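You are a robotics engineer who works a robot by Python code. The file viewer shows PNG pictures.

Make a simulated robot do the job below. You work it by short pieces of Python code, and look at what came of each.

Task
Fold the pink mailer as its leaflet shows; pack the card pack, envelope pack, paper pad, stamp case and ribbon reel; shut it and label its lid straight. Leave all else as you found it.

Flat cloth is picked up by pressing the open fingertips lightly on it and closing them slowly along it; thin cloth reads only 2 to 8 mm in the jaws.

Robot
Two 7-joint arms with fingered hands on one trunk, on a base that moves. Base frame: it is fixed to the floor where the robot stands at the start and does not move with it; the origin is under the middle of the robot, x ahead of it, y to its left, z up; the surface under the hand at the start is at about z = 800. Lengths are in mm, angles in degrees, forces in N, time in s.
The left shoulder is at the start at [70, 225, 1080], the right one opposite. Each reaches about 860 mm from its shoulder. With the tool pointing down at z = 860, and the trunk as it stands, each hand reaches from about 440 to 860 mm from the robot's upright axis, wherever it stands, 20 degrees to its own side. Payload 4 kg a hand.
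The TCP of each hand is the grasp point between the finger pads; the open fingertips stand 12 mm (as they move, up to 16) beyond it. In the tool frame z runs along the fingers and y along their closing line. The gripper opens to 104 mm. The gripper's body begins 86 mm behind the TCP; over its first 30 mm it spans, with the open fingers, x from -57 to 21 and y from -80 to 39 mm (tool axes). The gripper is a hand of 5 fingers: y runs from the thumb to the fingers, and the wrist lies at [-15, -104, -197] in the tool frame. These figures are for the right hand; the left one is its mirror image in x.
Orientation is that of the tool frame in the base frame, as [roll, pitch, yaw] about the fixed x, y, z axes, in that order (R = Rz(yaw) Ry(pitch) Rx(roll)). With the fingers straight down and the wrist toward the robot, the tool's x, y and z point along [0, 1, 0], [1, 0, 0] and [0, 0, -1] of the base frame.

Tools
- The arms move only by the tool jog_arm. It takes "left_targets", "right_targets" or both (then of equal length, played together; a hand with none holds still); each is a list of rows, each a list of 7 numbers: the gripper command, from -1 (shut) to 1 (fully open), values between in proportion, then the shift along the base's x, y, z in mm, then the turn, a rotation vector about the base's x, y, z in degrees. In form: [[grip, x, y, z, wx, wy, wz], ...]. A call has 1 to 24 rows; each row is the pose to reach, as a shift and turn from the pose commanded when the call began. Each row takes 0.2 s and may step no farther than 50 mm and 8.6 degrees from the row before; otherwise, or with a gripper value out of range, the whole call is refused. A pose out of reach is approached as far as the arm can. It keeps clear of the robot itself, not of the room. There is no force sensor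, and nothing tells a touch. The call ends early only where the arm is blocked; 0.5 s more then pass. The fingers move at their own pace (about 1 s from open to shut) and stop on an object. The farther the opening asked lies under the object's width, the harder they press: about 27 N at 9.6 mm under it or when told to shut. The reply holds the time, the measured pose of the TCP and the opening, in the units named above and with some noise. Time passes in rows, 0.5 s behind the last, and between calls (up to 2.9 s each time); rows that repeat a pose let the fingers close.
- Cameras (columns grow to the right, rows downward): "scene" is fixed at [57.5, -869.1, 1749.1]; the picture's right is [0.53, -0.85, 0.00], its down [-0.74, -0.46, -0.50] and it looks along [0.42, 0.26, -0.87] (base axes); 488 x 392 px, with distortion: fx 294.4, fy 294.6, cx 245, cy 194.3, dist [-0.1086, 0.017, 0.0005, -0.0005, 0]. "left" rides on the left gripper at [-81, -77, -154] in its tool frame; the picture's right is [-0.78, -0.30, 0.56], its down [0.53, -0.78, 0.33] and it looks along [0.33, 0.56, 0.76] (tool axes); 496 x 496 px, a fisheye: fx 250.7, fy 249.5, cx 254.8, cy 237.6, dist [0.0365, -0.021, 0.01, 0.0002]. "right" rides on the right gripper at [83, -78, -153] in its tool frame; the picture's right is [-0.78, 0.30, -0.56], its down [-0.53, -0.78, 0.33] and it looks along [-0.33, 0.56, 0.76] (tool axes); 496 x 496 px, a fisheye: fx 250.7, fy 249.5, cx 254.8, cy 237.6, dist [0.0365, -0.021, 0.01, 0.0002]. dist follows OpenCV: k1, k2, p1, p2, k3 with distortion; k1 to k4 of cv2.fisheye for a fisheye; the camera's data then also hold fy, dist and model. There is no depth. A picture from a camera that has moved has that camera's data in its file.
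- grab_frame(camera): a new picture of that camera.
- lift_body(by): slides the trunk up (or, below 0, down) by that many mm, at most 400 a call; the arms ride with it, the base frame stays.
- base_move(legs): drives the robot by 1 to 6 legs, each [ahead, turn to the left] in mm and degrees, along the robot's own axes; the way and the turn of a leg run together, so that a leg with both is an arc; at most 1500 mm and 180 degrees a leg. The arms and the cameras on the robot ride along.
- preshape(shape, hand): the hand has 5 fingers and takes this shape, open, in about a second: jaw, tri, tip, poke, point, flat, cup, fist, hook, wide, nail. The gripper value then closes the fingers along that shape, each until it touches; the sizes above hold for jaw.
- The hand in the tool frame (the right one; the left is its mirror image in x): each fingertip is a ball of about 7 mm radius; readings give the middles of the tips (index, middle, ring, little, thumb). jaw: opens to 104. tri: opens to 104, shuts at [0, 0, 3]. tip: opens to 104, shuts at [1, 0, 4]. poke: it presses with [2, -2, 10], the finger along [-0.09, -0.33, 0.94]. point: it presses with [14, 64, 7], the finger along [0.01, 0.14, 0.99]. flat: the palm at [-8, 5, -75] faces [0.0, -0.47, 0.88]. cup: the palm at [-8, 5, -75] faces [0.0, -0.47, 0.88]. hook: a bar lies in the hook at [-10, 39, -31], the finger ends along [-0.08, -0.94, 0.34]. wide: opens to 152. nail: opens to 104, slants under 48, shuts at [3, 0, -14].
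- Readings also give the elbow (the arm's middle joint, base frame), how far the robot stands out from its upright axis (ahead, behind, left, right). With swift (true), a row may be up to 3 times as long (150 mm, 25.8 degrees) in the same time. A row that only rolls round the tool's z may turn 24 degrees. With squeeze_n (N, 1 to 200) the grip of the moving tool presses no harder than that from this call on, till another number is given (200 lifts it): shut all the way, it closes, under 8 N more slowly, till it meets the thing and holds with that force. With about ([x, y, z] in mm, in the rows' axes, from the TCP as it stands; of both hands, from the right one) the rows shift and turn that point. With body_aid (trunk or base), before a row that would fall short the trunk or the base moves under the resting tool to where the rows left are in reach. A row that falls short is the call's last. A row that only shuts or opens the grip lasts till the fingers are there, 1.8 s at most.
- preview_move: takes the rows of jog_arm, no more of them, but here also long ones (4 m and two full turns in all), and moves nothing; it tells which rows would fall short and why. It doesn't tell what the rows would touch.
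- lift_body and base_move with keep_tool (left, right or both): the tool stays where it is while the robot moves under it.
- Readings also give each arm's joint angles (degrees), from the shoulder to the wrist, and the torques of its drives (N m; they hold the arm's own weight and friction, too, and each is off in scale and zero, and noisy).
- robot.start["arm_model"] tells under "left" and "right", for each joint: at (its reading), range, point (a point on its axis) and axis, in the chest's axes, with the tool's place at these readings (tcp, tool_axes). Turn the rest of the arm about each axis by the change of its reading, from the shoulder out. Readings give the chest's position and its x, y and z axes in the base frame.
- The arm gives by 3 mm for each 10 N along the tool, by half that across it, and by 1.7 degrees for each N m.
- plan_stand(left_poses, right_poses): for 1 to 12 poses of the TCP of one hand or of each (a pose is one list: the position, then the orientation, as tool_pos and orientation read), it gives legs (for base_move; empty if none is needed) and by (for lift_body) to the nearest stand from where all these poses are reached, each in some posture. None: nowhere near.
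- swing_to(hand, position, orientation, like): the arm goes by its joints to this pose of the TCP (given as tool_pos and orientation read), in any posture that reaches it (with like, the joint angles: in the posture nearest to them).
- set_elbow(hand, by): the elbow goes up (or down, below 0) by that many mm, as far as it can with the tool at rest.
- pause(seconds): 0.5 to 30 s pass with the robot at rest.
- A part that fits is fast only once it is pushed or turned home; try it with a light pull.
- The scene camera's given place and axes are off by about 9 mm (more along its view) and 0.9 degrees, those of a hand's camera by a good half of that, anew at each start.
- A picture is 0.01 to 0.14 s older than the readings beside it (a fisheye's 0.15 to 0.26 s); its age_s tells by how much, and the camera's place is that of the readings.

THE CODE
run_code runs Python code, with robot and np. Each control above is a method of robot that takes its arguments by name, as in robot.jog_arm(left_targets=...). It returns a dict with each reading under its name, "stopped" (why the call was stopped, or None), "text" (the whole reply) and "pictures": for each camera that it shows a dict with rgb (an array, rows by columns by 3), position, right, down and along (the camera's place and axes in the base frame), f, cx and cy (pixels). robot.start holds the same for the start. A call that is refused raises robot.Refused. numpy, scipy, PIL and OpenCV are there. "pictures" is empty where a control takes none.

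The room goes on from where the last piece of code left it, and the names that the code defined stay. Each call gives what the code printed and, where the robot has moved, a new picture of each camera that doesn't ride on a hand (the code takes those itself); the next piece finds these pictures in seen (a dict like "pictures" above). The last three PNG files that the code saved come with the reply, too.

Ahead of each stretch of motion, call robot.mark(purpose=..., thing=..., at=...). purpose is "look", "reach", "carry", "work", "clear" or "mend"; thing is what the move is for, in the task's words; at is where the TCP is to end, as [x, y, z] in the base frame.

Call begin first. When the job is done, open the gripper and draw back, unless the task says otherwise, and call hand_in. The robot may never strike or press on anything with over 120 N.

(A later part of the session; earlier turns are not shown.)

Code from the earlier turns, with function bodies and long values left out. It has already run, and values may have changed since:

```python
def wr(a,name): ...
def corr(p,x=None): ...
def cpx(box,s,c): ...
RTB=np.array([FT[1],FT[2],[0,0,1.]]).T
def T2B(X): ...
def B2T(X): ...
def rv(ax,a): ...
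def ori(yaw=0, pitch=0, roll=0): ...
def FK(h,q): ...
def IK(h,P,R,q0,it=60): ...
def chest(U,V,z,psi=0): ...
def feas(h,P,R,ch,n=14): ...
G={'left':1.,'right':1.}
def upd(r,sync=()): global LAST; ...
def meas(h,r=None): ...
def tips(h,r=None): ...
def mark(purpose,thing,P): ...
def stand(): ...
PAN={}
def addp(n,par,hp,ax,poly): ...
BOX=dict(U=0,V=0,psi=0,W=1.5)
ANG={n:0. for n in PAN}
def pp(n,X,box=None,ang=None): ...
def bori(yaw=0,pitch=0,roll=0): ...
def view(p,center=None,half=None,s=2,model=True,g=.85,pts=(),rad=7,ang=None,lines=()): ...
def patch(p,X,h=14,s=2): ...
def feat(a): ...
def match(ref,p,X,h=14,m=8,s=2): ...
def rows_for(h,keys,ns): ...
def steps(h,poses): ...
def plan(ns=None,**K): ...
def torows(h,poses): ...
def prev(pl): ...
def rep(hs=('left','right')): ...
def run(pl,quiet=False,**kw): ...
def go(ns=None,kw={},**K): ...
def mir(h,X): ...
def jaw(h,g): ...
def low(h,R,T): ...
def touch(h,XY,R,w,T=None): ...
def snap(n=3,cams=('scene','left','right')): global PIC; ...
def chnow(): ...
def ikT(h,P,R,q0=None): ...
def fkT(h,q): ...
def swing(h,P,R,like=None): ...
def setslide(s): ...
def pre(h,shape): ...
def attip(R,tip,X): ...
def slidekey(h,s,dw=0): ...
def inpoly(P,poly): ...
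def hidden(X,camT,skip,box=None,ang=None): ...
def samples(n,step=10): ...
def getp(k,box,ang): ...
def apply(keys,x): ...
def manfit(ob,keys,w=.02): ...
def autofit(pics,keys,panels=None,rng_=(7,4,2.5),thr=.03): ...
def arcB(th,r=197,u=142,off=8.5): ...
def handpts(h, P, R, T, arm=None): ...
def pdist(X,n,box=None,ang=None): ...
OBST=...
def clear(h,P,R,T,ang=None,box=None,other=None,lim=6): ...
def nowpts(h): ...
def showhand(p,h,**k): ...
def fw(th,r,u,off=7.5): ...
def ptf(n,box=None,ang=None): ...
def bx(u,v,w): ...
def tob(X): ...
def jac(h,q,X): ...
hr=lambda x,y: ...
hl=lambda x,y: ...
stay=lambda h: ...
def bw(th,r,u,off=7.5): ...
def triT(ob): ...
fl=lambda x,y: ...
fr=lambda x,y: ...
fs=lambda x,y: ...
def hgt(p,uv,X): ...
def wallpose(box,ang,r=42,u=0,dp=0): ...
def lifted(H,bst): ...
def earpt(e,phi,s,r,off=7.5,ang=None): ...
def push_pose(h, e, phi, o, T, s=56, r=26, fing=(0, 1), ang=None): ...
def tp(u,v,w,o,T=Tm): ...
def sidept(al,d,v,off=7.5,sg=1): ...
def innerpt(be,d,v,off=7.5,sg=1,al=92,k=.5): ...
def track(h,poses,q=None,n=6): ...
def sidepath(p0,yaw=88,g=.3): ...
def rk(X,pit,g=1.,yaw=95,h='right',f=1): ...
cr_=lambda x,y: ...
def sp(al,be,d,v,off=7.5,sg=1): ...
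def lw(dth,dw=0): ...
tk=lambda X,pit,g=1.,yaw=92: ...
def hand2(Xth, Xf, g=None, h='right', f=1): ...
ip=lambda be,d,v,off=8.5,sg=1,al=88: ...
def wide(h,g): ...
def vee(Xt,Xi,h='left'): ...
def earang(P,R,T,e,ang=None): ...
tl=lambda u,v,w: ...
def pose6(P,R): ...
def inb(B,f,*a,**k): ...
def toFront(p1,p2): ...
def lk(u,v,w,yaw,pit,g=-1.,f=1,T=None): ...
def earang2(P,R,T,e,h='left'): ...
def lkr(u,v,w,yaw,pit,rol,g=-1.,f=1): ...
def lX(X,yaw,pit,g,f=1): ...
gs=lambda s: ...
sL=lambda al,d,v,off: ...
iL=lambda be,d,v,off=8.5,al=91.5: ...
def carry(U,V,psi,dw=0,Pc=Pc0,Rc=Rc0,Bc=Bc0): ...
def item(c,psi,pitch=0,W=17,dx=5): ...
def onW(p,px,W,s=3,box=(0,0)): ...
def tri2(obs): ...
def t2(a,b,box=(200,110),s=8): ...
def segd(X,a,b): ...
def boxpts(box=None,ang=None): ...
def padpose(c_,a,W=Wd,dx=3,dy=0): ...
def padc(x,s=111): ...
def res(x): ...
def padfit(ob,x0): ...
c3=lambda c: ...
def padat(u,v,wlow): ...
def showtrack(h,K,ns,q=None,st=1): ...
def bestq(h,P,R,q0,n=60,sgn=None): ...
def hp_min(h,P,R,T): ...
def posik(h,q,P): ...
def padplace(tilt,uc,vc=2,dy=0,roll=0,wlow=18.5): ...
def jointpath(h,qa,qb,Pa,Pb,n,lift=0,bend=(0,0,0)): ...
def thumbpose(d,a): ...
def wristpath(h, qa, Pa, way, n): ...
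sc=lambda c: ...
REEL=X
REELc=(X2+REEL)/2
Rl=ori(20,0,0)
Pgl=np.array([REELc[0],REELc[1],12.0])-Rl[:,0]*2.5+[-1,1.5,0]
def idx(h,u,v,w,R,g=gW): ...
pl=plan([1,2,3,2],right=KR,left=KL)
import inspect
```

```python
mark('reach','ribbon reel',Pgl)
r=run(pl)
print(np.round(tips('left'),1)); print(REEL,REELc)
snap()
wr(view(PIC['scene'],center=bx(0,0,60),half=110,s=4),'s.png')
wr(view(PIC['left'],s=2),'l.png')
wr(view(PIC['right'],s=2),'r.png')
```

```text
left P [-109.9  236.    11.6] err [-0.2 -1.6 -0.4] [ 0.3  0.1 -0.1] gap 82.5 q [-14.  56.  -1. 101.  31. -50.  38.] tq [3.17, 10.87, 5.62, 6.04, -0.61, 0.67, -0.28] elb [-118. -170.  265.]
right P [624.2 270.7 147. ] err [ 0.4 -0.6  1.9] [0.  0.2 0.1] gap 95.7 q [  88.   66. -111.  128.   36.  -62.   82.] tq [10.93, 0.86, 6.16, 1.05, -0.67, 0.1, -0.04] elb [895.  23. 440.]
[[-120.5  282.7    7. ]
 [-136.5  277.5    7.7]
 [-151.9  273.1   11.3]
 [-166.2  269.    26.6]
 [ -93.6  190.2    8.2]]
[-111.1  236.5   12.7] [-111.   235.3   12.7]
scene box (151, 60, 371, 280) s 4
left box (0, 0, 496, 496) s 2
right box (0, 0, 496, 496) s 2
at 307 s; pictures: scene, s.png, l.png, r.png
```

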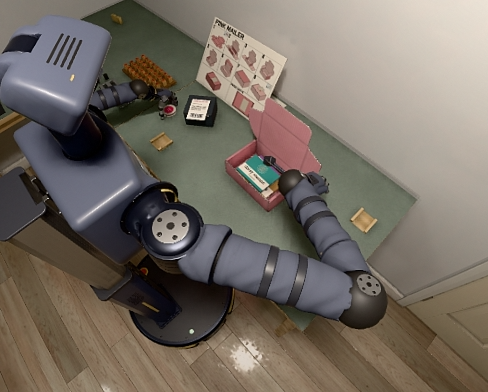

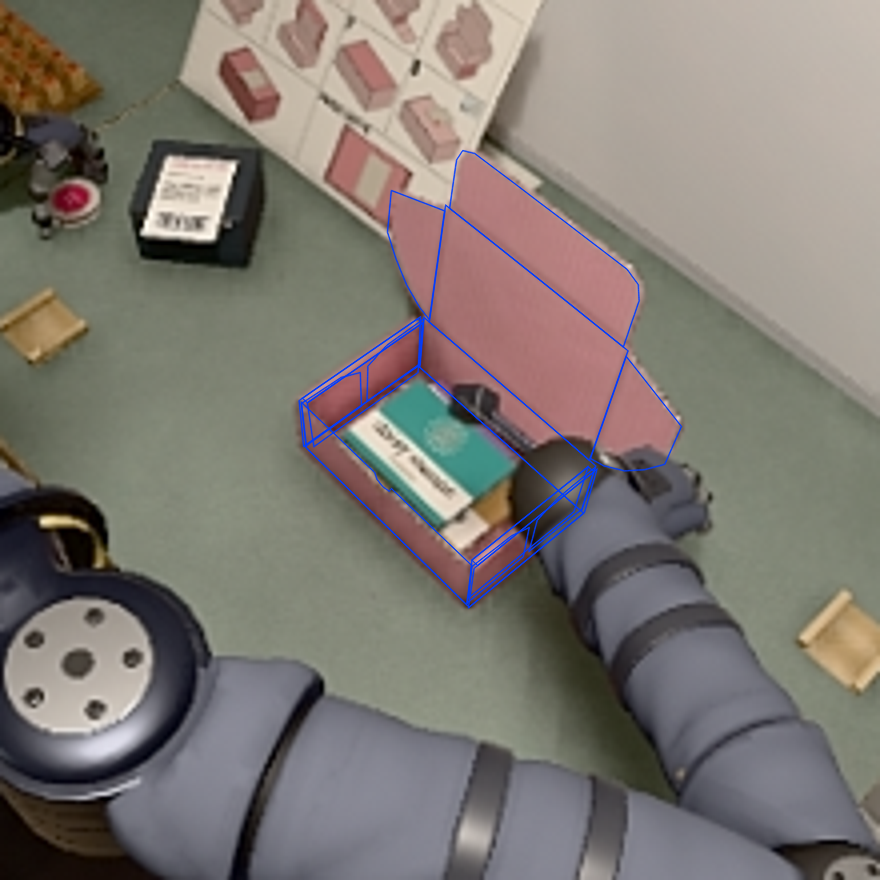

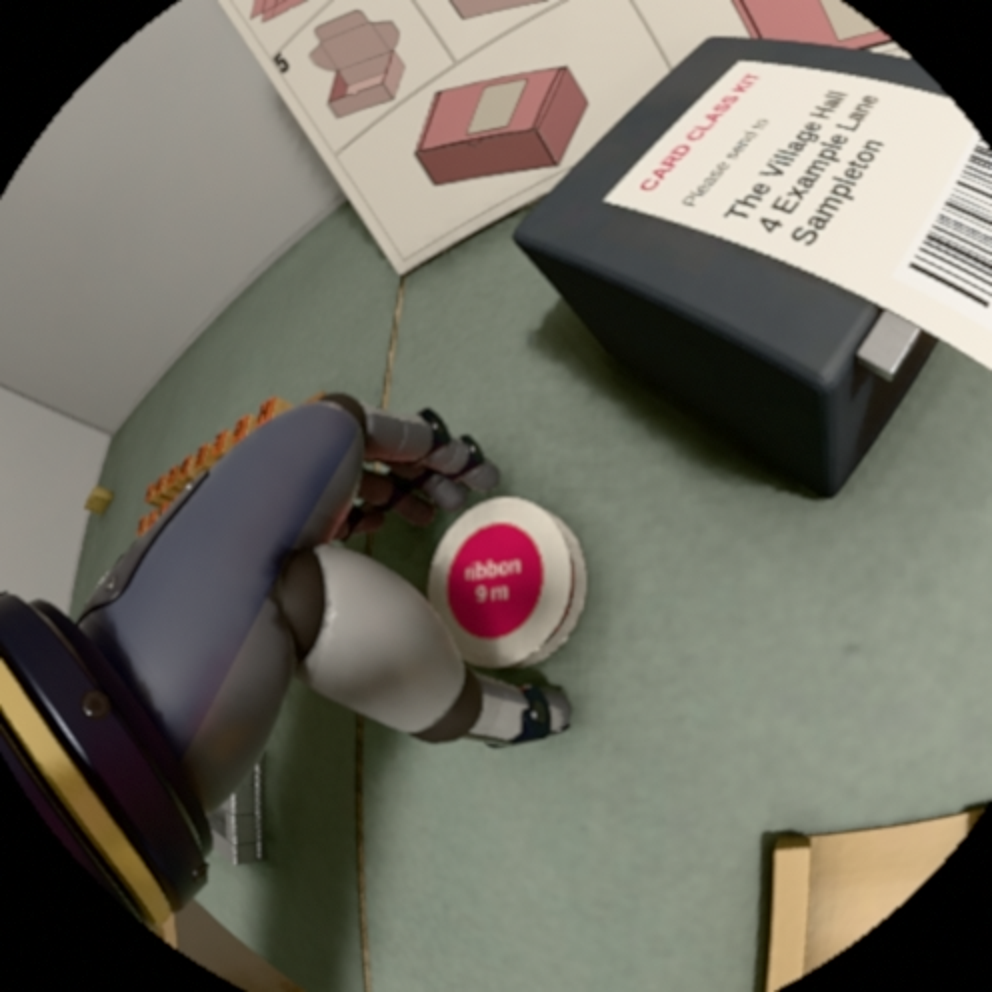

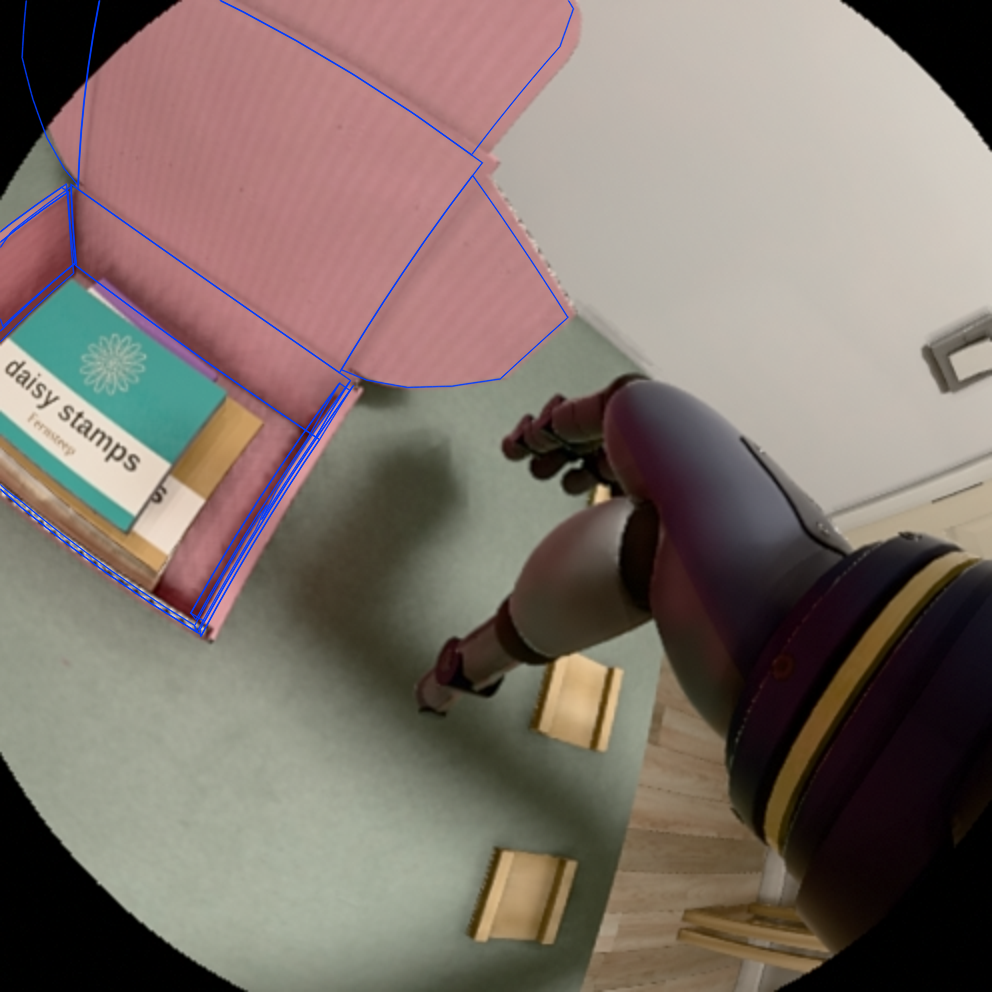

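```python
mark('reach','ribbon reel',Pgl)
r=go([1],kw=dict(squeeze_n=15),left=[(Pgl,Rl,gs(55))])
print(np.round(tips('left'),1))
snap(cams=('left',))
wr(view(PIC['left'],s=2),'l.png')
```

```text
left P [-110.1  236.    11.8] err [-0.4 -1.7 -0.2] [ 0.2  0.1 -0.1] gap 56.0 q [-14.  56.  -1. 101.  31. -50.  38.] tq [3.8, 11.66, 4.68, 5.28, -0.46, 0.73, -0.4] elb [-118. -170.  265.]
right P [623.8 270.7 146.9] err [-0.1 -0.6  1.8] [ 0.1 -0.  -0.1] gap 95.7 q [  88.   66. -111.  128.   36.  -63.   82.] tq [10.43, 0.12, 5.9, 1.04, -0.73, 0.02, -0.03] elb [894.  24. 441.]
[[-117.6  273.3    7.8]
 [-132.6  265.7    8.5]
 [-145.6  256.3   10.8]
 [-161.   252.6   23.3]
 [ -98.4  203.1    9. ]]
left box (0, 0, 496, 496) s 2
at 308 s; pictures: scene, l.png
```

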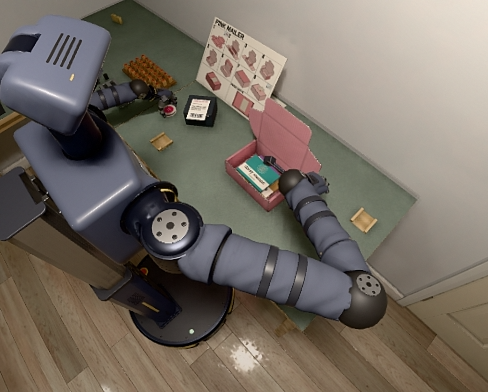

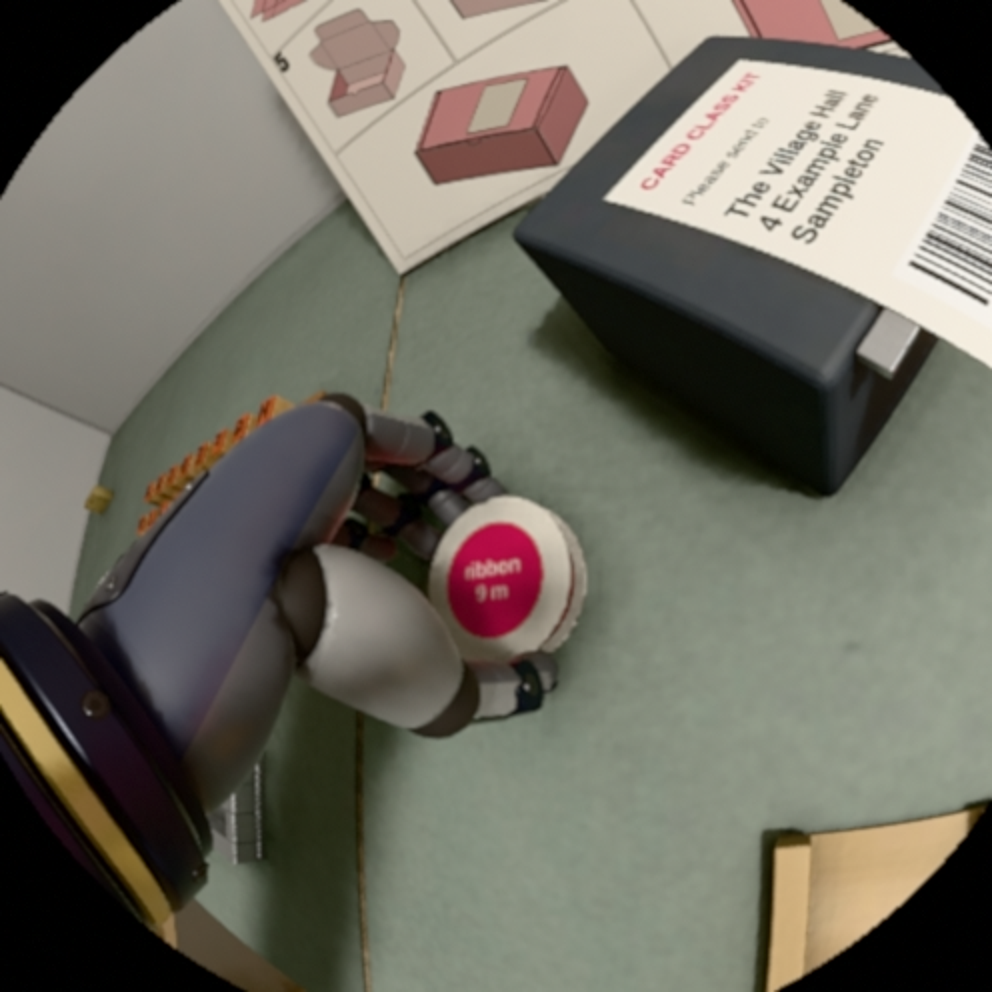

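```python
gR=G['left']
R70=bori(-70,0,0)
Pset=bx(-25,-8,46)
K=[(np.array([-108,236,52.]),ori(18),gR),
   (np.array([-85,230,98.]),ori(10),gR),
   (np.array([-20,226,122.]),ori(-4),gR),
   (np.array([110,230,130.]),ori(-28),gR),
   (np.array([260,248,128.]),ori(-52),gR),
   (bx(-60,-14,112),bori(-67),gR),
   (bx(-29,-9,86),R70,gR),
   (bx(-25,-8,62),R70,gR)]
ns=[2,2,2,3,4,3,2,2]
showtrack('left',K,ns,st=2)
pl=plan(ns,left=K)
print(prev(pl))
T=np.array([ (RTB if False else np.eye(3))@np.zeros(3)]) if False else None
Pm,Rm=meas('left'); Tl=(tips('left')-Pm)@Rm
print(np.round(Tl,1))
for P,R,g in pl['left'][::2]+[(Pset,R70,gR)]:
    print(np.round(P),clear('left',P,R,Tl,other=nowpts('right'),lim=20))
```

```text
0 [-109.  237.   29.] [-15.  58.   0. 103.  34. -51.  38.] 0.1 [-124. -171.  277.]
2 [-100.  233.   76.] [-19.  64.   6. 109.  41. -53.  36.] 0.0 [-142. -175.  311.]
4 [-57. 227. 113.] [-24.  69.  10. 116.  49. -53.  30.] 0.2 [-155. -174.  340.]
6 [ 21. 227. 126.] [-11.  72.  -4. 123.  53. -53.  24.] 0.0 [-158. -148.  345.]
8 [110. 230. 130.] [  8.  62. -20. 125.  54. -62.  13.] 0.0 [-133. -105.  294.]
10 [187. 237. 129.] [ 20.  51. -30. 124.  53. -69.   5.] 0.0 [-95. -56. 253.]
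12 [260. 248. 128.] [ 29.  39. -39. 119.  53. -73.  -2.] 0.3 [-48.  -5. 229.]
14 [339. 265. 119.] [ 36.  28. -47. 109.  54. -75. -11.] 0.0 [ 11.  45. 219.]
16 [388. 273. 100.] [ 39.  20. -51. 100.  54. -73. -17.] 0.1 [ 51.  65. 214.]
18 [402. 275.  72.] [ 38.  18. -53.  95.  53. -69. -20.] 0.0 [ 64.  62. 207.]
19 [403. 276.  62.] [ 37.  18. -53.  94.  53. -68. -20.] 0.0 [ 66.  60. 204.]
20 rows: every row is in reach
left fingertips at the last pose, as now bent (base frame): [[590.0, -616.0, 857.0], [607.0, -615.0, 857.0], [623.0, -608.0, 860.0], [638.0, -609.0, 873.0], [592.0, -544.0, 858.0]]
{'stopped': None, 'text': 'every row is in reach\nleft fingertips at the last pose, as now bent (base frame): [[590.0, -616.0, 857.0], [607.0, -615.0, 857.0], [623.0, -608.0, 860.0], [638.0, -609.0, 873.0], [592.0, -544.0, 858.0]]', 'every row is in reach': '', 'left fingertips at the last pose, as now bent (base frame)': [[590.0, -616.0, 857.0], [607.0, -615.0, 857.0], [623.0, -608.0, 860.0], [638.0, -609.0, 873.0], [592.0, -544.0, 858.0]], 'pictures': {}}
[[ -5.6  37.6   4.1]
 [ 11.1  35.6   3.4]
 [ 26.5  31.2   1.1]
 [ 42.2  33.  -11.4]
 [  0.2 -34.9   2.7]]
[-109.  237.   29.] {'table:th': 19.7, 'table:f0': 18.3, 'table:f1': 19.0, 'hands': (490, 'cam')}
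[-100.  233.   76.] {'hands': (478, 'cam')}
[-57. 227. 113.] {'hands': (448, 'cam')}
[ 21. 227. 126.] {'hands': (398, 'cam')}
[110. 230. 130.] {'hands': (345, 'cam')}
[187. 237. 129.] {'hands': (296, 'cam')}
[260. 248. 128.] {'hands': (243, 'palm')}
[339. 265. 119.] {'hands': (183, 'palm')}
[388. 273. 100.] {'hands': (159, 'cam')}
[402. 275.  72.] {'hands': (157, 'f1')}
[403. 276.  46.] {'lid:f3': 18.7, 'hands': (162, 'f1')}
at 308 s; pictures: scene
```

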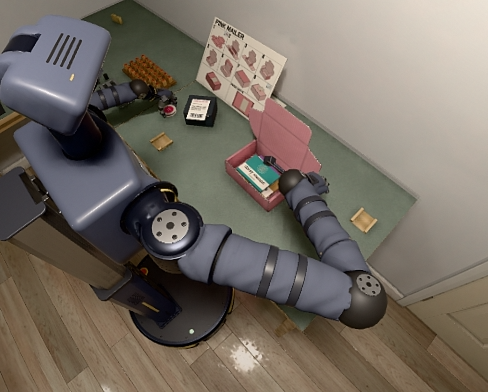

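```python
snap(cams=('scene','right'))
wr(view(PIC['right'],center=bx(130,74,150),half=110,s=4,model=False),'r.png')
wr(view(PIC['right'],center=bx(130,74,150),half=110,s=4),'r2.png')
print({k:PAN[k] for k in ['lid','wR','tuck']})
```

```text
right box (107, 53, 327, 273) s 4
right box (107, 53, 327, 273) s 4
{'lid': {'par': 'B', 'hp': array([  0., 149.,   0.]), 'ax': array([1., 0., 0.]), 'poly': array([[-105. ,  149. ,    0. ],
       [-105. ,  293.5,    0. ],
       [ 105. ,  293.5,    0. ],
       [ 105. ,  149. ,    0. ]])}, 'wR': {'par': 'lid', 'hp': array([105.,   0.,   0.]), 'ax': array([ 0., -1.,  0.]), 'poly': array([[105. , 152. ,   0. ],
       [120. , 157. ,   0. ],
       [140. , 171. ,   0. ],
       [157. , 191. ,   0. ],
       [171.5, 214. ,   0. ],
       [171.5, 264. ,   0. ],
       [105. , 287. ,   0. ]])}, 'tuck': {'par': 'lid', 'hp': array([  0. , 293.5,   0. ]), 'ax': array([1., 0., 0.]), 'poly': array([[-100. ,  293.5,    0. ],
       [-100. ,  345. ,    0. ],
       [ -95. ,  358. ,    0. ],
       [ -82. ,  363.5,    0. ],
       [  82. ,  363.5,    0. ],
       [  95. ,  358. ,    0. ],
       [ 100. ,  345. ,    0. ],
       [ 100. ,  293.5,    0. ]])}}
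at 308 s; pictures: r.png, r2.png
```

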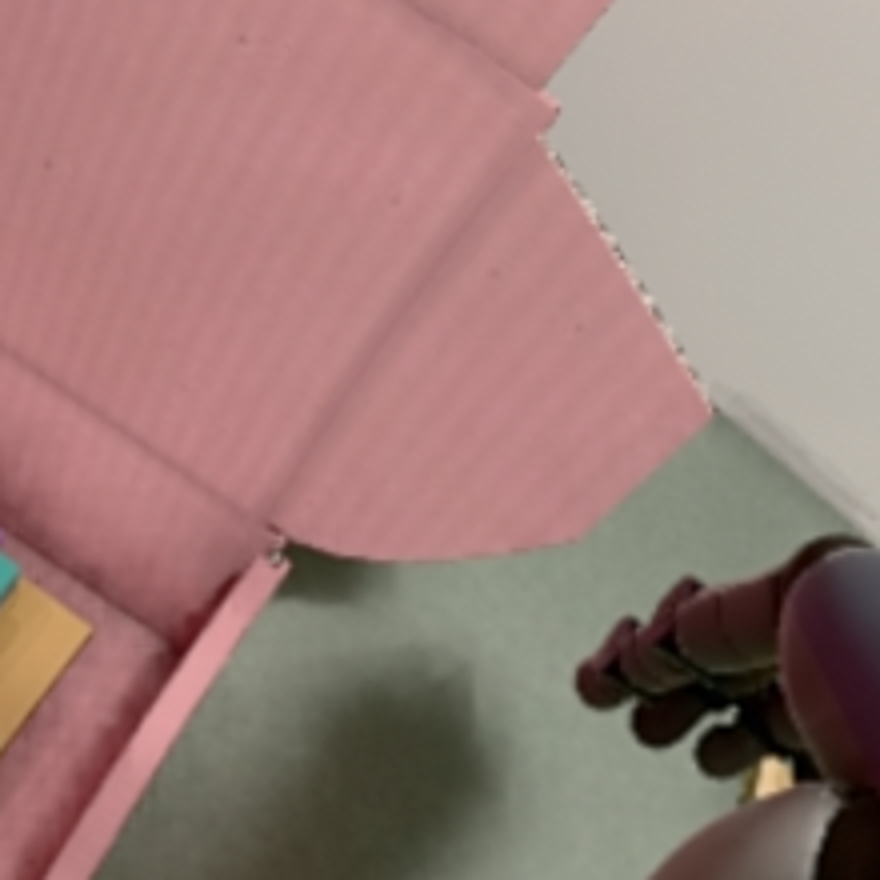

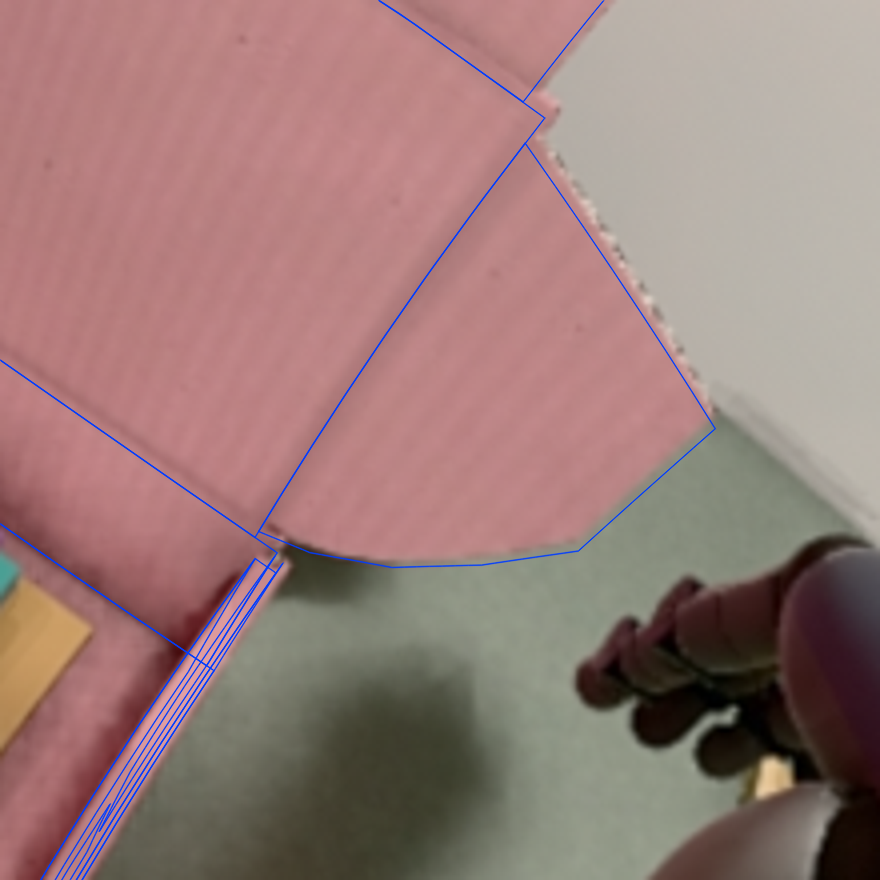

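```python
wr(view(PIC['scene'],center=bx(0,40,120),half=70,s=7,model=False),'s.png')
wr(view(PIC['right'],center=bx(60,-10,60),half=120,s=4,model=False),'r.png')
```

```text
scene box (200, 84, 340, 224) s 7
right box (-31, 109, 209, 349) s 4
at 308 s; pictures: s.png, r.png
```

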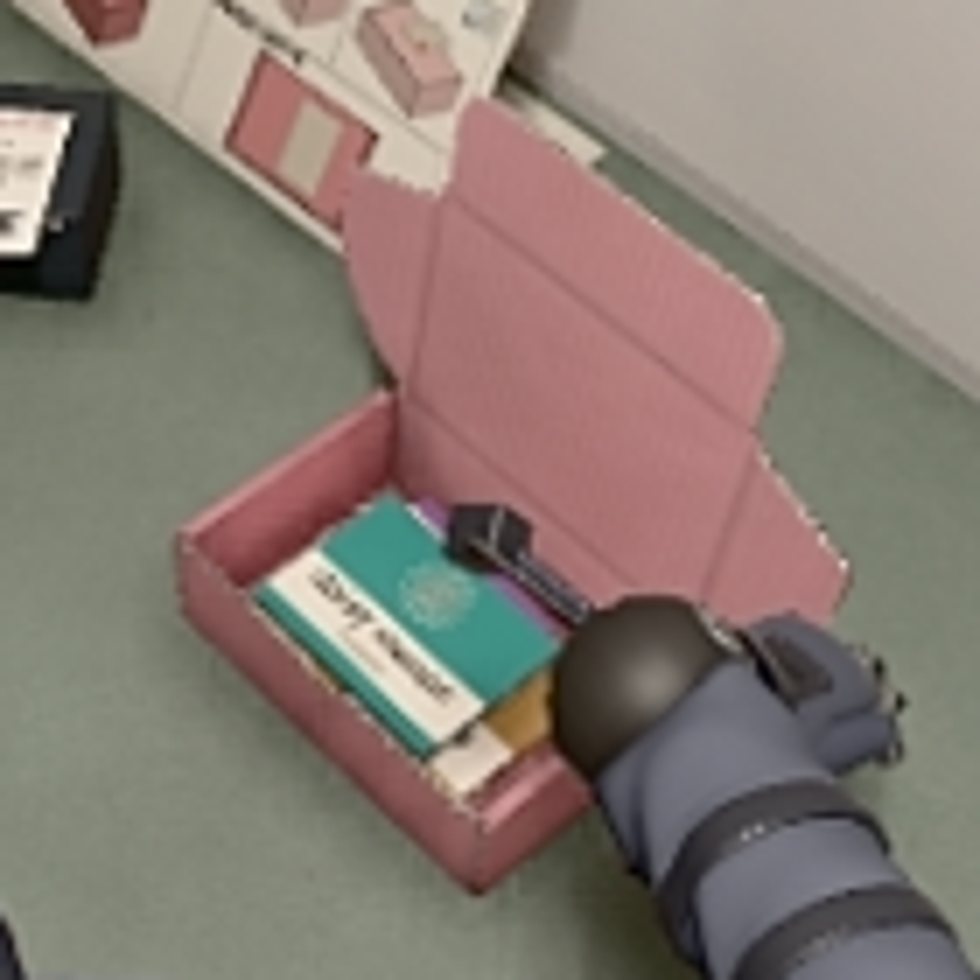

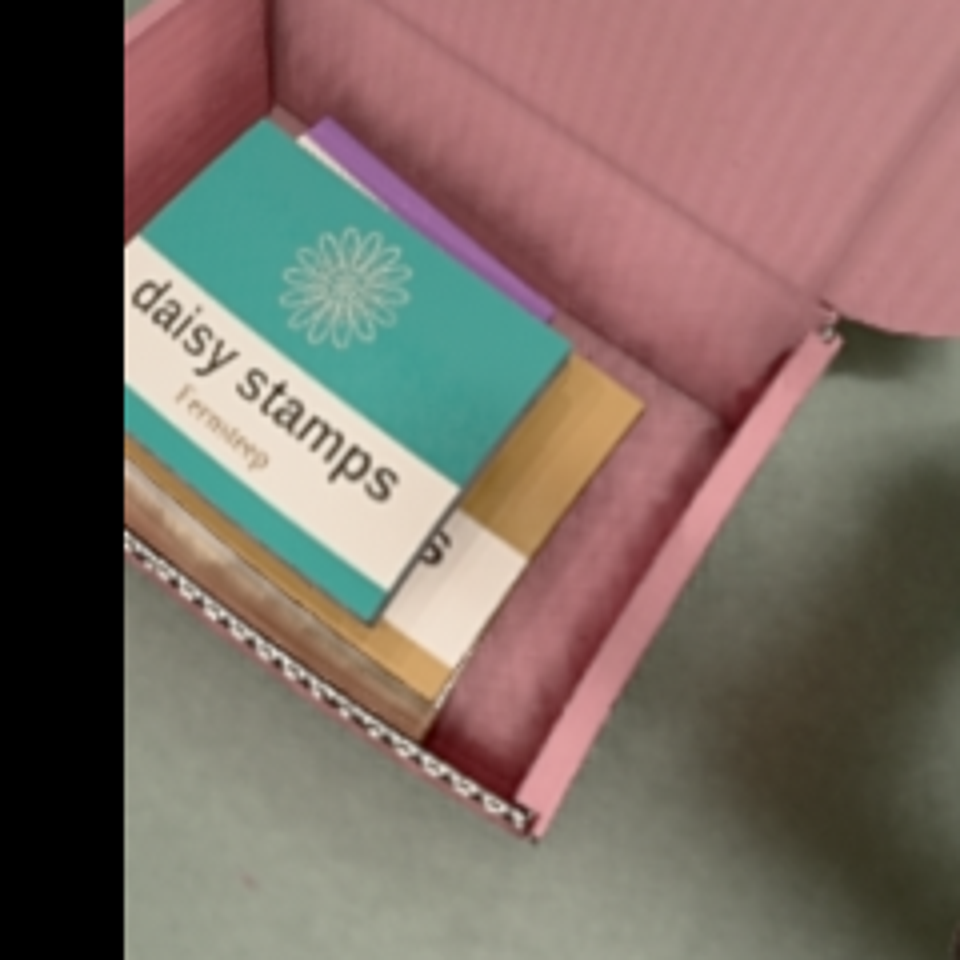

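```python
print(PAN['F']['poly'],PAN['B']['poly'],PAN['sR']['poly'])
b1=(107,53); b2=(-31,109); bs=(200,84)
Rr,Sc=PIC['right'],PIC['scene']
ob=[(Rr,'wR',[171.5,264,0],cpx(b1,4,(714,408))),
    (Rr,'wR',[171.5,214,0],cpx(b1,4,(581,540))),
    (Rr,'tuck',[100,293.5,0],cpx(b1,4,(540,90))),
    (Rr,'B',[115.5,149,0],cpx(b2,4,(845,335))),
    (Rr,'F',[115.5,-149,0],cpx(b2,4,(537,840))),
    (Sc,'wR',[171.5,264,0],cpx(bs,7,(850,570))),
    (Sc,'wL',[-171.5,264,0],cpx(bs,7,(350,168))),
    (Sc,'F',[-115.5,-149,0],cpx(bs,7,(176,538))),
    (Sc,'F',[115.5,-149,0],cpx(bs,7,(482,828))),
    (Sc,'base',[115.5,-74,0],cpx(bs,7,(476,896)))]
old=(dict(BOX),dict(ANG))
print(manfit(ob,['U','V','psi','B','lid','wR']))
print(BOX,{k:ANG[k] for k in ['B','lid','wR']})
wr(view(PIC['right'],center=bx(130,74,150),half=130,s=4),'r2.png')
wr(view(PIC['scene'],center=bx(0,40,120),half=70,s=7),'s.png')
for pt in [[105,152,0],[105,214,0],[105,287,0],[171.5,214,0],[171.5,264,0]]: print(pt,np.round(tob(pp('wR',np.array(pt,float))),1))
```

```text
[[-112.5  -74.     0. ]
 [-112.5 -149.     0. ]
 [ -11.  -149.     0. ]
 [  -8.  -141.     0. ]
 [   0.  -138.     0. ]
 [   8.  -141.     0. ]
 [  11.  -149.     0. ]
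 [ 112.5 -149.     0. ]
 [ 112.5  -74.     0. ]] [[-112.5   74.     0. ]
 [-112.5  149.     0. ]
 [ 112.5  149.     0. ]
 [ 112.5   74.     0. ]] [[115.5 -75.    0. ]
 [190.  -75.    0. ]
 [190.   75.    0. ]
 [115.5  75.    0. ]]
{'U': 429.2, 'V': 279.8, 'psi': -0.8, 'B': 86.0, 'lid': -4.9, 'wR': 2.8} [ 1.3  0.7  0.1  0.2 -0.3 -0.4 -1.3 -0.9 -0.2  0.   1.2 -0.1 -0.3 -1.  -0.1  0.2  0.8  0.3  0.3  0.3]
None
{'U': 429.2409867647743, 'V': 279.7859811539324, 'psi': -0.8089566643877732, 'W': 1, 'rx': 0, 'ry': 0} {'B': 86.01546058946013, 'lid': -4.9231791337930915, 'wR': 2.7975797111575016}
right box (86, 34, 346, 294) s 4
scene box (200, 85, 340, 225) s 7
[105, 152, 0] [105.   79.7  78.8]
[105, 214, 0] [105.   89.3 140. ]
[105, 287, 0] [105.  100.6 212.2]
[171.5, 214, 0] [171.4  86.1 140.5]
[171.5, 264, 0] [171.4  93.8 189.9]
at 308 s; pictures: r2.png, s.png
```

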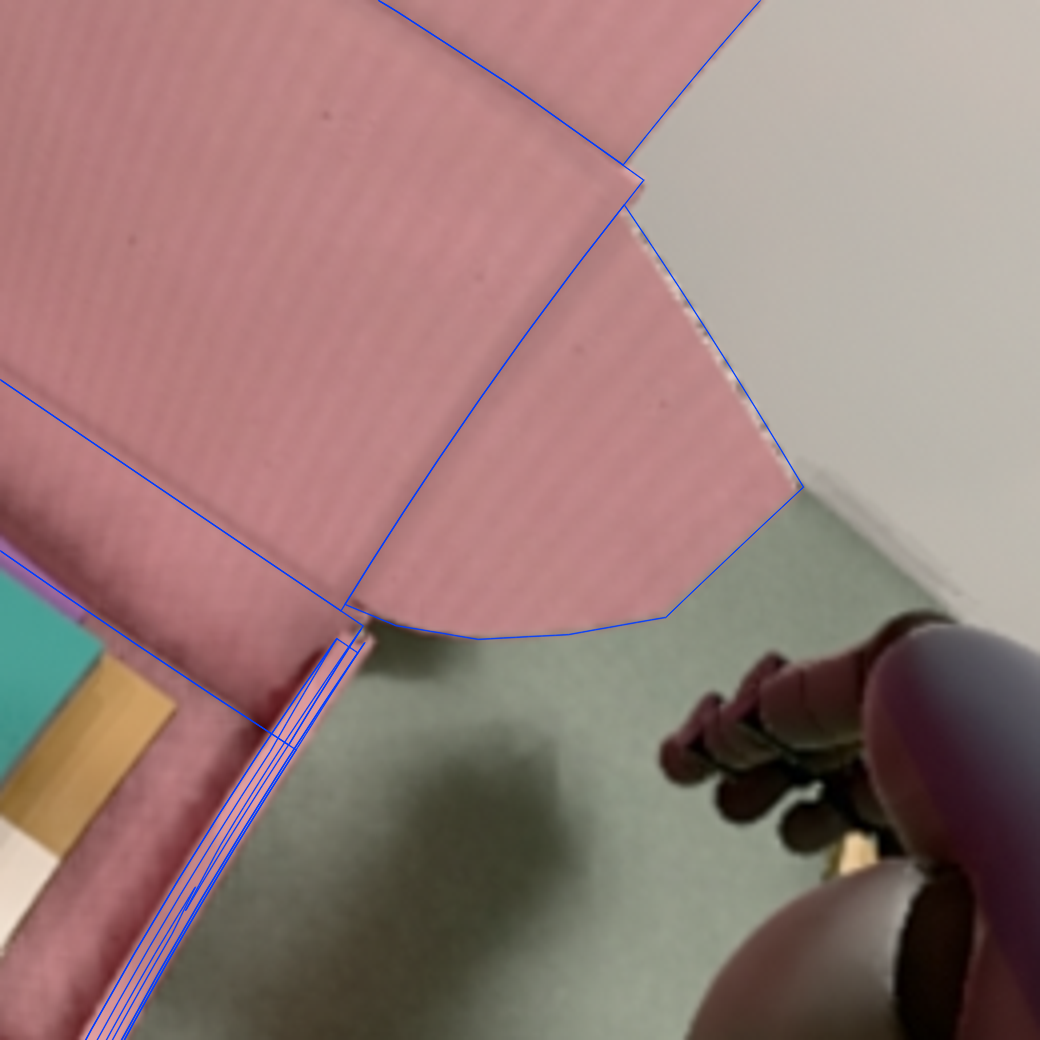

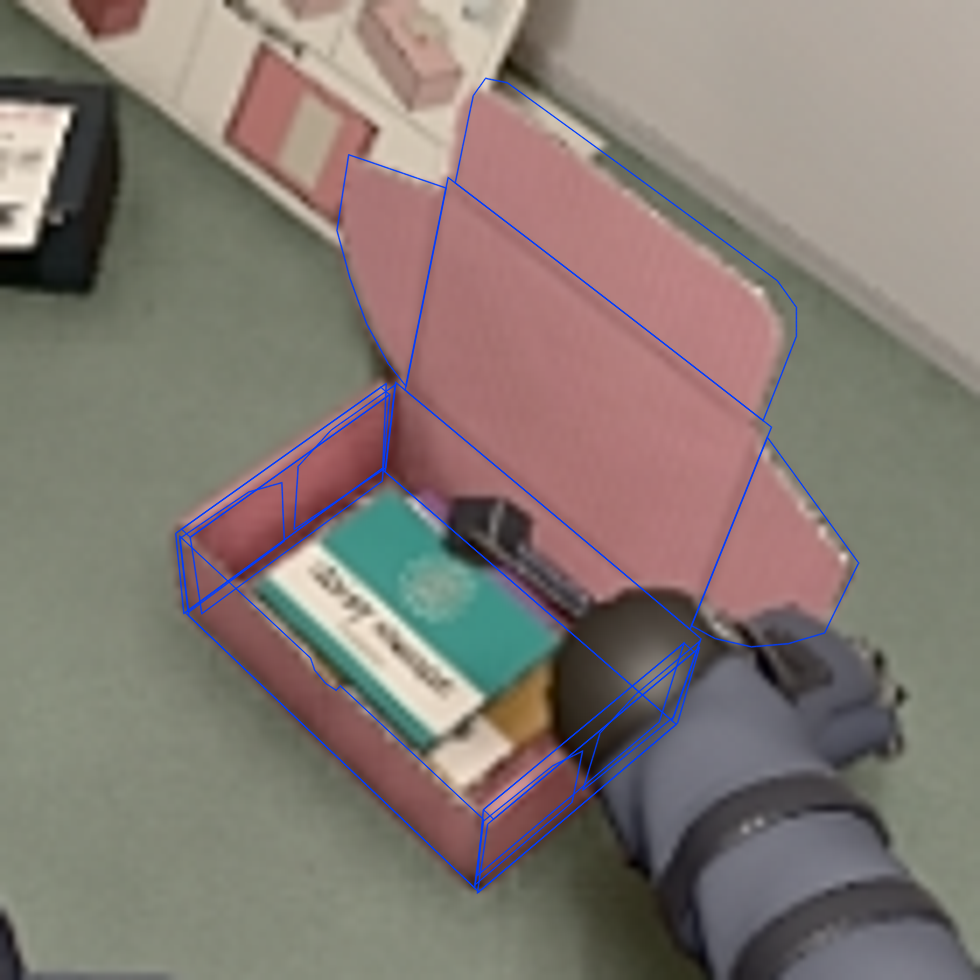

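```python
BOX.update(U=428.7,V=281.8,psi=-1.2); ANG.update(B=87.5,lid=-4,wR=0)
def lidframe(s=65,sg=1,ang=None):
    n='lid'
    C=pp(n,np.array([sg*105,149+s,0.]),ang=ang); a=pp(n,np.array([sg*105,150+s,0.]),ang=ang)-C
    e=pp(n,np.array([sg*106,149+s,0.]),ang=ang)-C; nn=pp(n,np.array([sg*105,149+s,1.]),ang=ang)-C
    return C,e,nn,a
print([np.round(x,2) for x in lidframe()])
def wingtip(phi,r=56,d=8.5,s=67,sg=1):
    C,e,n,a=lidframe(s,sg); c,s_=np.cos(np.radians(phi)),np.sin(np.radians(phi))
    return C+r*(c*e+s_*n)-d*(-s_*e+c*n)
gW=gs(112); TW=wide('right',gW); print(np.round(TW,1)); Pm,Rm=meas('right'); TWm=(tips('right')-Pm)@Rm; print(np.round(TWm,1))
def sweepR(phi,r=56,d=8.5,s=67,pitch=None,yaw=0,roll=0):
    if pitch is None: pitch=np.interp(phi,[0,70,160],[0,0,25])
    R=bori(yaw,pitch,roll); X=wingtip(phi,r,d,s)
    return X-R@TWm[0],R
for yl in (-70,-85):
  Lp=handpts('left',bx(-25,-8,44),bori(yl),Tl)
  print('left yaw',yl)
  for phi in [0,20,45,70,90,110,130,150,160,168]:
    P,R=sweepR(phi); a=dict(ANG); a['wR']=phi
    print(phi,np.round(tob(P)),clear('right',P,R,TWm,ang=a,other=Lp,lim=8))
```

```text
[array([535.5, 364.2, 140.5]), array([ 1., -0.,  0.]), array([-0. , -1. ,  0.1]), array([0. , 0.1, 1. ])]
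[[  6.   56.    3.1]
 [-11.   56.    4. ]
 [-27.9  57.    0. ]
 [-42.9  54.3 -18.6]
 [  0.  -56.    2.1]]
[[  6.6  56.1   3.2]
 [-10.7  55.7   4.3]
 [-27.2  56.7   0.3]
 [-42.6  54.4 -17.3]
 [ -1.2 -56.    2.4]]
left yaw -70
0 [168.  37. 145.] {'wR:f0': -9.4, 'wR:f1': -4.9, 'hands': (141, 'th')}
20 [167.  18. 147.] {'wR:f0': -9.6, 'wR:f1': -1.0, 'hands': (143, 'f0')}
45 [157.  -5. 150.] {'wR:f0': -9.6, 'wR:f1': 4.8, 'hands': (129, 'f0')}
70 [139. -21. 151.] {'wR:f0': -8.1, 'hands': (111, 'f0')}
90 [120. -27. 147.] {'wR:f0': -3.9, 'hands': (95, 'f0')}
110 [100. -26. 141.] {'wR:f0': 0.8, 'hands': (74, 'cam')}
130 [ 82. -18. 135.] {'wR:f0': 0.8, 'hands': (50, 'cam')}
150 [ 67.  -3. 128.] {'wR:f0': 0.8, 'hands': (27, 'cam')}
160 [ 62.   6. 125.] {'wR:f0': 0.8, 'wR:f1': 6.4, 'hands': (17, 'cam')}
168 [ 59.  13. 124.] {'wR:f0': 0.8, 'wR:f1': 4.1, 'hands': (12, 'cam')}
left yaw -85
0 [168.  37. 145.] {'wR:f0': -9.4, 'wR:f1': -4.9, 'hands': (137, 'th')}
20 [167.  18. 147.] {'wR:f0': -9.6, 'wR:f1': -1.0, 'hands': (141, 'th')}
45 [157.  -5. 150.] {'wR:f0': -9.6, 'wR:f1': 4.8, 'hands': (128, 'f0')}
70 [139. -21. 151.] {'wR:f0': -8.1, 'hands': (109, 'f0')}
90 [120. -27. 147.] {'wR:f0': -3.9, 'hands': (93, 'f0')}
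110 [100. -26. 141.] {'wR:f0': 0.8, 'hands': (77, 'f0')}
130 [ 82. -18. 135.] {'wR:f0': 0.8, 'hands': (63, 'f0')}
150 [ 67.  -3. 128.] {'wR:f0': 0.8, 'hands': (48, 'th')}
160 [ 62.   6. 125.] {'wR:f0': 0.8, 'wR:f1': 6.4, 'hands': (36, 'th')}
168 [ 59.  13. 124.] {'wR:f0': 0.8, 'wR:f1': 4.1, 'hands': (29, 'th')}
at 308 s; pictures: none, as the robot has not moved
```

```python
def sweepR(phi,r=56,d=8.5,s=67,pitch=None,yaw=0,roll=0):
    if pitch is None: pitch=np.interp(phi,[0,30,85,165],[-13,-12,0,25])
    R=bori(yaw,pitch,roll); X=wingtip(phi,r,d,s)
    return X-R@TWm[0],R
R80=bori(-82)
KL=[(np.array([-108,236,52.]),ori(18),gR),
   (np.array([-85,230,98.]),ori(10),gR),
   (np.array([-20,226,122.]),ori(-5),gR),
   (np.array([110,230,130.]),ori(-30),gR),
   (np.array([260,248,128.]),ori(-60),gR),
   (bx(-60,-14,112),bori(-78),gR),
   (bx(-29,-9,86),R80,gR),
   (bx(-25,-8,62),R80,gR),
   (bx(-25,-8,50),R80,gR),(bx(-25,-8,46),R80,gR)]
ns=[2,2,2,3,4,3,2,2,1,1]
def ix(u,v,w,R): return (bx(u,v,w)-R@TWm[0],R,gW)
P0,R0,_=stay('right')
KR=[stay('right'),stay('right'),stay('right'),ix(191,62,142,bori(0,-4)),ix(192,92,142,bori(0,-11)),ix(186,106,141,bori(0,-13)),ix(174,107,140,bori(0,-13)),ix(164,104,140,bori(0,-13)),ix(162,103,140,bori(0,-13)),ix(161,102,140,bori(0,-13))]
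showtrack('left',KL,ns,st=4); showtrack('right',KR,ns,st=4)
pl=plan(ns,left=KL,right=KR)
print(prev(pl)['text'][:60])
for (P,R,g),(P2,R2,g2) in list(zip(pl['left'],pl['right']))[8:]:
    print(np.round(tob(P)),clear('left',P,R,Tl,lim=12),np.round(tob(P2+R2@TWm[0])),clear('right',P2,R2,TWm,other=handpts('left',P,R,Tl),lim=12))
Lp=handpts('left',bx(-25,-8,44),R80,Tl)
for phi in [0,20,45,70,90,110,130,150,160,168]:
    P,R=sweepR(phi); a=dict(ANG); a['wR']=phi
    print(phi,np.round(tob(P)),clear('right',P,R,TWm,ang=a,other=Lp,lim=8))
showtrack('right',KR+[sweepR(p)+(gW,) for p in (0,45,90,130,168)],ns+[1,2,2,2,2],st=2)
```

```text
0 [-109.  237.   29.] [-15.  58.   0. 103.  34. -51.  38.] 0.1 [-124. -171.  277.]
4 [-56. 227. 113.] [-24.  70.  10. 116.  49. -52.  30.] 0.2 [-155. -174.  341.]
8 [ 76. 228. 129.] [  2.  66. -14. 124.  55. -58.  15.] 0.0 [-146. -123.  316.]
12 [222. 242. 129.] [ 26.  46. -35. 120.  59. -71.  -6.] 0.0 [-75. -27. 244.]
16 [368. 269. 112.] [ 41.  23. -50. 100.  63. -75. -27.] 0.2 [ 37.  69. 225.]
20 [404. 274.  62.] [ 40.  17. -53.  90.  61. -70. -34.] 0.0 [ 70.  71. 213.]
22 [404. 274.  46.] [ 39.  17. -54.  88.  61. -69. -36.] 0.0 [ 72.  67. 208.]
0 [624. 271. 145.] [  88.   66. -111.  128.   36.  -62.   82.] 0.0 [895.  26. 439.]
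4 [624. 271. 145.] [  88.   66. -111.  128.   36.  -62.   82.] 0.0 [895.  26. 439.]
8 [626. 284. 149.] [  90.   64. -110.  123.   45.  -61.   76.] 0.1 [890.  35. 446.]
12 [628. 315. 156.] [  93.   59. -109.  112.   61.  -61.   65.] 0.1 [873.  61. 455.]
16 [617. 331. 156.] [  93.   55. -108.  107.   65.  -62.   63.] 0.0 [859.  80. 457.]
20 [598. 327. 156.] [  93.   52. -108.  108.   64.  -63.   66.] 0.0 [850.  90. 457.]
21 [597. 326. 156.] [  93.   52. -108.  108.   64.  -63.   67.] 0.0 [850.  90. 457.]
23 rows: every row is in reach
left fingertips at the last pose, as now bent (base frame): [[582.0, -614.0, 841.0], [598.0, -617.0, 841.0], [615.0, -613.0, 844.0], [630.0, -617.0, 857.0], [598.0, -544.0, 842.0]]
right fingertips at the last pose, as now bent (base frame): [[648.0, -788.0, 941.0], [643.0, -804.0, 940.0], [639.0, -820.0, 944.0], [637.0, -836.0, 961.0], [542.0, -763.0, 967.0]]
every row is in reach
left fingertips at the last pose, as n
[-351.  -61.  129.] {} [190.  58. 142.] {'hands': (375, 'cam')}
[-318.  -58.  130.] {} [191.  62. 142.] {'hands': (359, 'cam')}
[-281.  -55.  130.] {} [191.  68. 142.] {'hands': (343, 'cam')}
[-244.  -50.  129.] {} [192.  76. 142.] {'wR:f0': 10.2, 'hands': (315, 'cam')}
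[-205.  -44.  129.] {} [192.  85. 142.] {'wR:f0': 8.1, 'hands': (281, 'cam')}
[-168.  -37.  128.] {} [192.  92. 142.] {'wR:f0': 8.5, 'hands': (248, 'cam')}
[-128.  -29.  125.] {} [191.  98. 142.] {'wR:f0': 9.8, 'hands': (216, 'cam')}
[-89. -20. 119.] {} [189. 103. 141.] {'wR:f0': 11.3, 'hands': (187, 'cam')}
[-60. -14. 112.] {} [186. 106. 141.] {'wR:f0': 11.7, 'hands': (167, 'cam')}
[-40. -11. 100.] {} [181. 107. 140.] {'wR:f0': 9.8, 'hands': (158, 'cam')}
[-29.  -9.  86.] {} [174. 107. 140.] {'wR:f0': 8.1, 'hands': (147, 'th')}
[-26.  -8.  74.] {} [168. 106. 140.] {'wR:f0': 6.0, 'hands': (142, 'th')}
[-25.  -8.  62.] {} [164. 104. 140.] {'wR:f0': 3.6, 'wR:f1': 11.3, 'hands': (142, 'th')}
[-25.  -8.  50.] {} [162. 103. 140.] {'wR:f0': 2.4, 'wR:f1': 9.9, 'hands': (145, 'th')}
[-25.  -8.  46.] {} [161. 102. 140.] {'wR:f0': 1.3, 'wR:f1': 8.7, 'hands': (146, 'th')}
0 [168.  39. 157.] {'wR:f0': -5.7, 'wR:f1': 2.1, 'hands': (149, 'f0')}
20 [167.  20. 159.] {'wR:f0': -6.4, 'wR:f1': 5.4, 'hands': (142, 'f0')}
45 [157.  -3. 158.] {'wR:f0': -6.7, 'wR:f1': 8.0, 'hands': (127, 'f0')}
70 [139. -20. 155.] {'wR:f0': -7.1, 'hands': (109, 'f0')}
90 [120. -27. 151.] {'wR:f0': -3.9, 'hands': (93, 'f0')}
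110 [100. -26. 144.] {'wR:f0': 0.7, 'hands': (77, 'f0')}
130 [ 82. -18. 137.] {'wR:f0': 0.8, 'hands': (65, 'f0')}
150 [ 67.  -4. 130.] {'wR:f0': 0.8, 'hands': (52, 'th')}
160 [ 62.   5. 126.] {'wR:f0': 0.8, 'wR:f1': 6.5, 'hands': (39, 'th')}
168 [ 59.  13. 124.] {'wR:f0': 0.8, 'wR:f1': 4.1, 'hands': (30, 'th')}
0 [624. 271. 145.] [  88.   66. -111.  128.   36.  -62.   82.] 0.0 [895.  26. 439.]
2 [624. 271. 145.] [  88.   66. -111.  128.   36.  -62.   82.] 0.0 [895.  26. 439.]
4 [624. 271. 145.] [  88.   66. -111.  128.   36.  -62.   82.] 0.0 [895.  26. 439.]
6 [624. 273. 146.] [  88.   66. -111.  127.   38.  -62.   81.] 0.0 [895.  27. 441.]
8 [626. 284. 149.] [  90.   64. -110.  123.   45.  -61.   76.] 0.1 [890.  35. 446.]
10 [627. 299. 153.] [  92.   62. -110.  118.   54.  -61.   70.] 0.1 [882.  48. 452.]
12 [628. 315. 156.] [  93.   59. -109.  112.   61.  -61.   65.] 0.1 [873.  61. 455.]
14 [625. 327. 157.] [  93.   56. -109.  108.   64.  -61.   63.] 0.0 [865.  72. 457.]
16 [617. 331. 156.] [  93.   55. -108.  107.   65.  -62.   63.] 0.0 [859.  80. 457.]
18 [605. 330. 156.] [  93.   53. -108.  107.   64.  -62.   65.] 0.0 [853.  87. 457.]
20 [598. 327. 156.] [  93.   52. -108.  108.   64.  -63.   66.] 0.0 [850.  90. 457.]
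22 [597. 318. 157.] [  93.   53. -108.  110.   63.  -64.   68.] 0.0 [854.  86. 457.]
24 [586. 275. 158.] [  92.   57. -109.  123.   53.  -67.   79.] 0.0 [867.  69. 453.]
26 [548. 252. 151.] [  87.   53. -111.  132.   33.  -74.   95.] 0.0 [853.  86. 434.]
28 [510. 262. 137.] [  80.   44. -113.  132.   12.  -84.  107.] 0.0 [817. 117. 401.]
30 [488. 293. 124.] [  75.   38. -116.  125.   -2.  -88.  111.] 0.2 [786. 133. 374.]
at 308 s; pictures: scene
```

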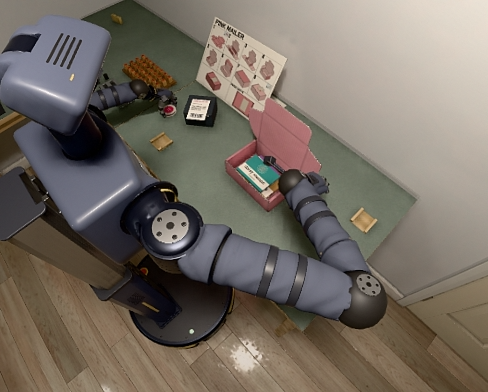

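```python
KR=[stay('right'),stay('right'),stay('right'),ix(192,62,142,bori(0,-4)),ix(194,92,142,bori(0,-12)),ix(188,108,141,bori(0,-15)),ix(176,110,140,bori(0,-15)),ix(167,109,140,bori(0,-15)),ix(164,108,140,bori(0,-15)),ix(163,107,140,bori(0,-15))]
pl=plan(ns,left=KL,right=KR)
print(prev(pl)['text'][:30])
mark('carry','ribbon reel',bx(-25,-8,46))
r=run(pl)
snap()
wr(view(PIC['scene'],center=bx(0,40,120),half=80,s=6),'s.png')
wr(view(PIC['left'],s=2),'l.png')
wr(view(PIC['right'],s=2),'r.png')
```

```text
23 rows: every row is in reach
left fingertips at the last pose, as now bent (base frame): [[582.0, -614.0, 841.0], [598.0, -617.0, 841.0], [615.0, -613.0, 844.0], [630.0, -617.0, 857.0], [598.0, -544.0, 842.0]]
right fingertips at the last pose, as now bent (base frame): [[652.0, -791.0, 941.0], [647.0, -808.0, 940.0], [644.0, -823.0, 944.0], [641.0, -839.0, 961.0], [547.0, -767.0, 971.0]]
every row is in reach
left fin
left P [404.6 274.   47. ] err [ 1.1 -0.3  1. ] [ 0.1 -0.2 -0.1] gap 55.1 q [ 39.  17. -55.  88.  62. -68. -36.] tq [10.06, -1.96, 2.23, 5.52, -0.15, 0.45, -0.34] elb [ 69.  71. 213.]
right P [598.8 330.4 158.7] err [-0.6 -1.5  1.1] [ 0.2 -0.1 -0.1] gap 97.4 q [  94.   51. -109.  105.   68.  -63.   64.] tq [14.11, -0.31, 6.72, 0.0, -0.55, 0.04, 0.01] elb [844.  96. 464.]
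scene box (190, 74, 350, 234) s 6
left box (0, 0, 496, 496) s 2
right box (0, 0, 496, 496) s 2
at 313 s; pictures: scene, s.png, l.png, r.png
```

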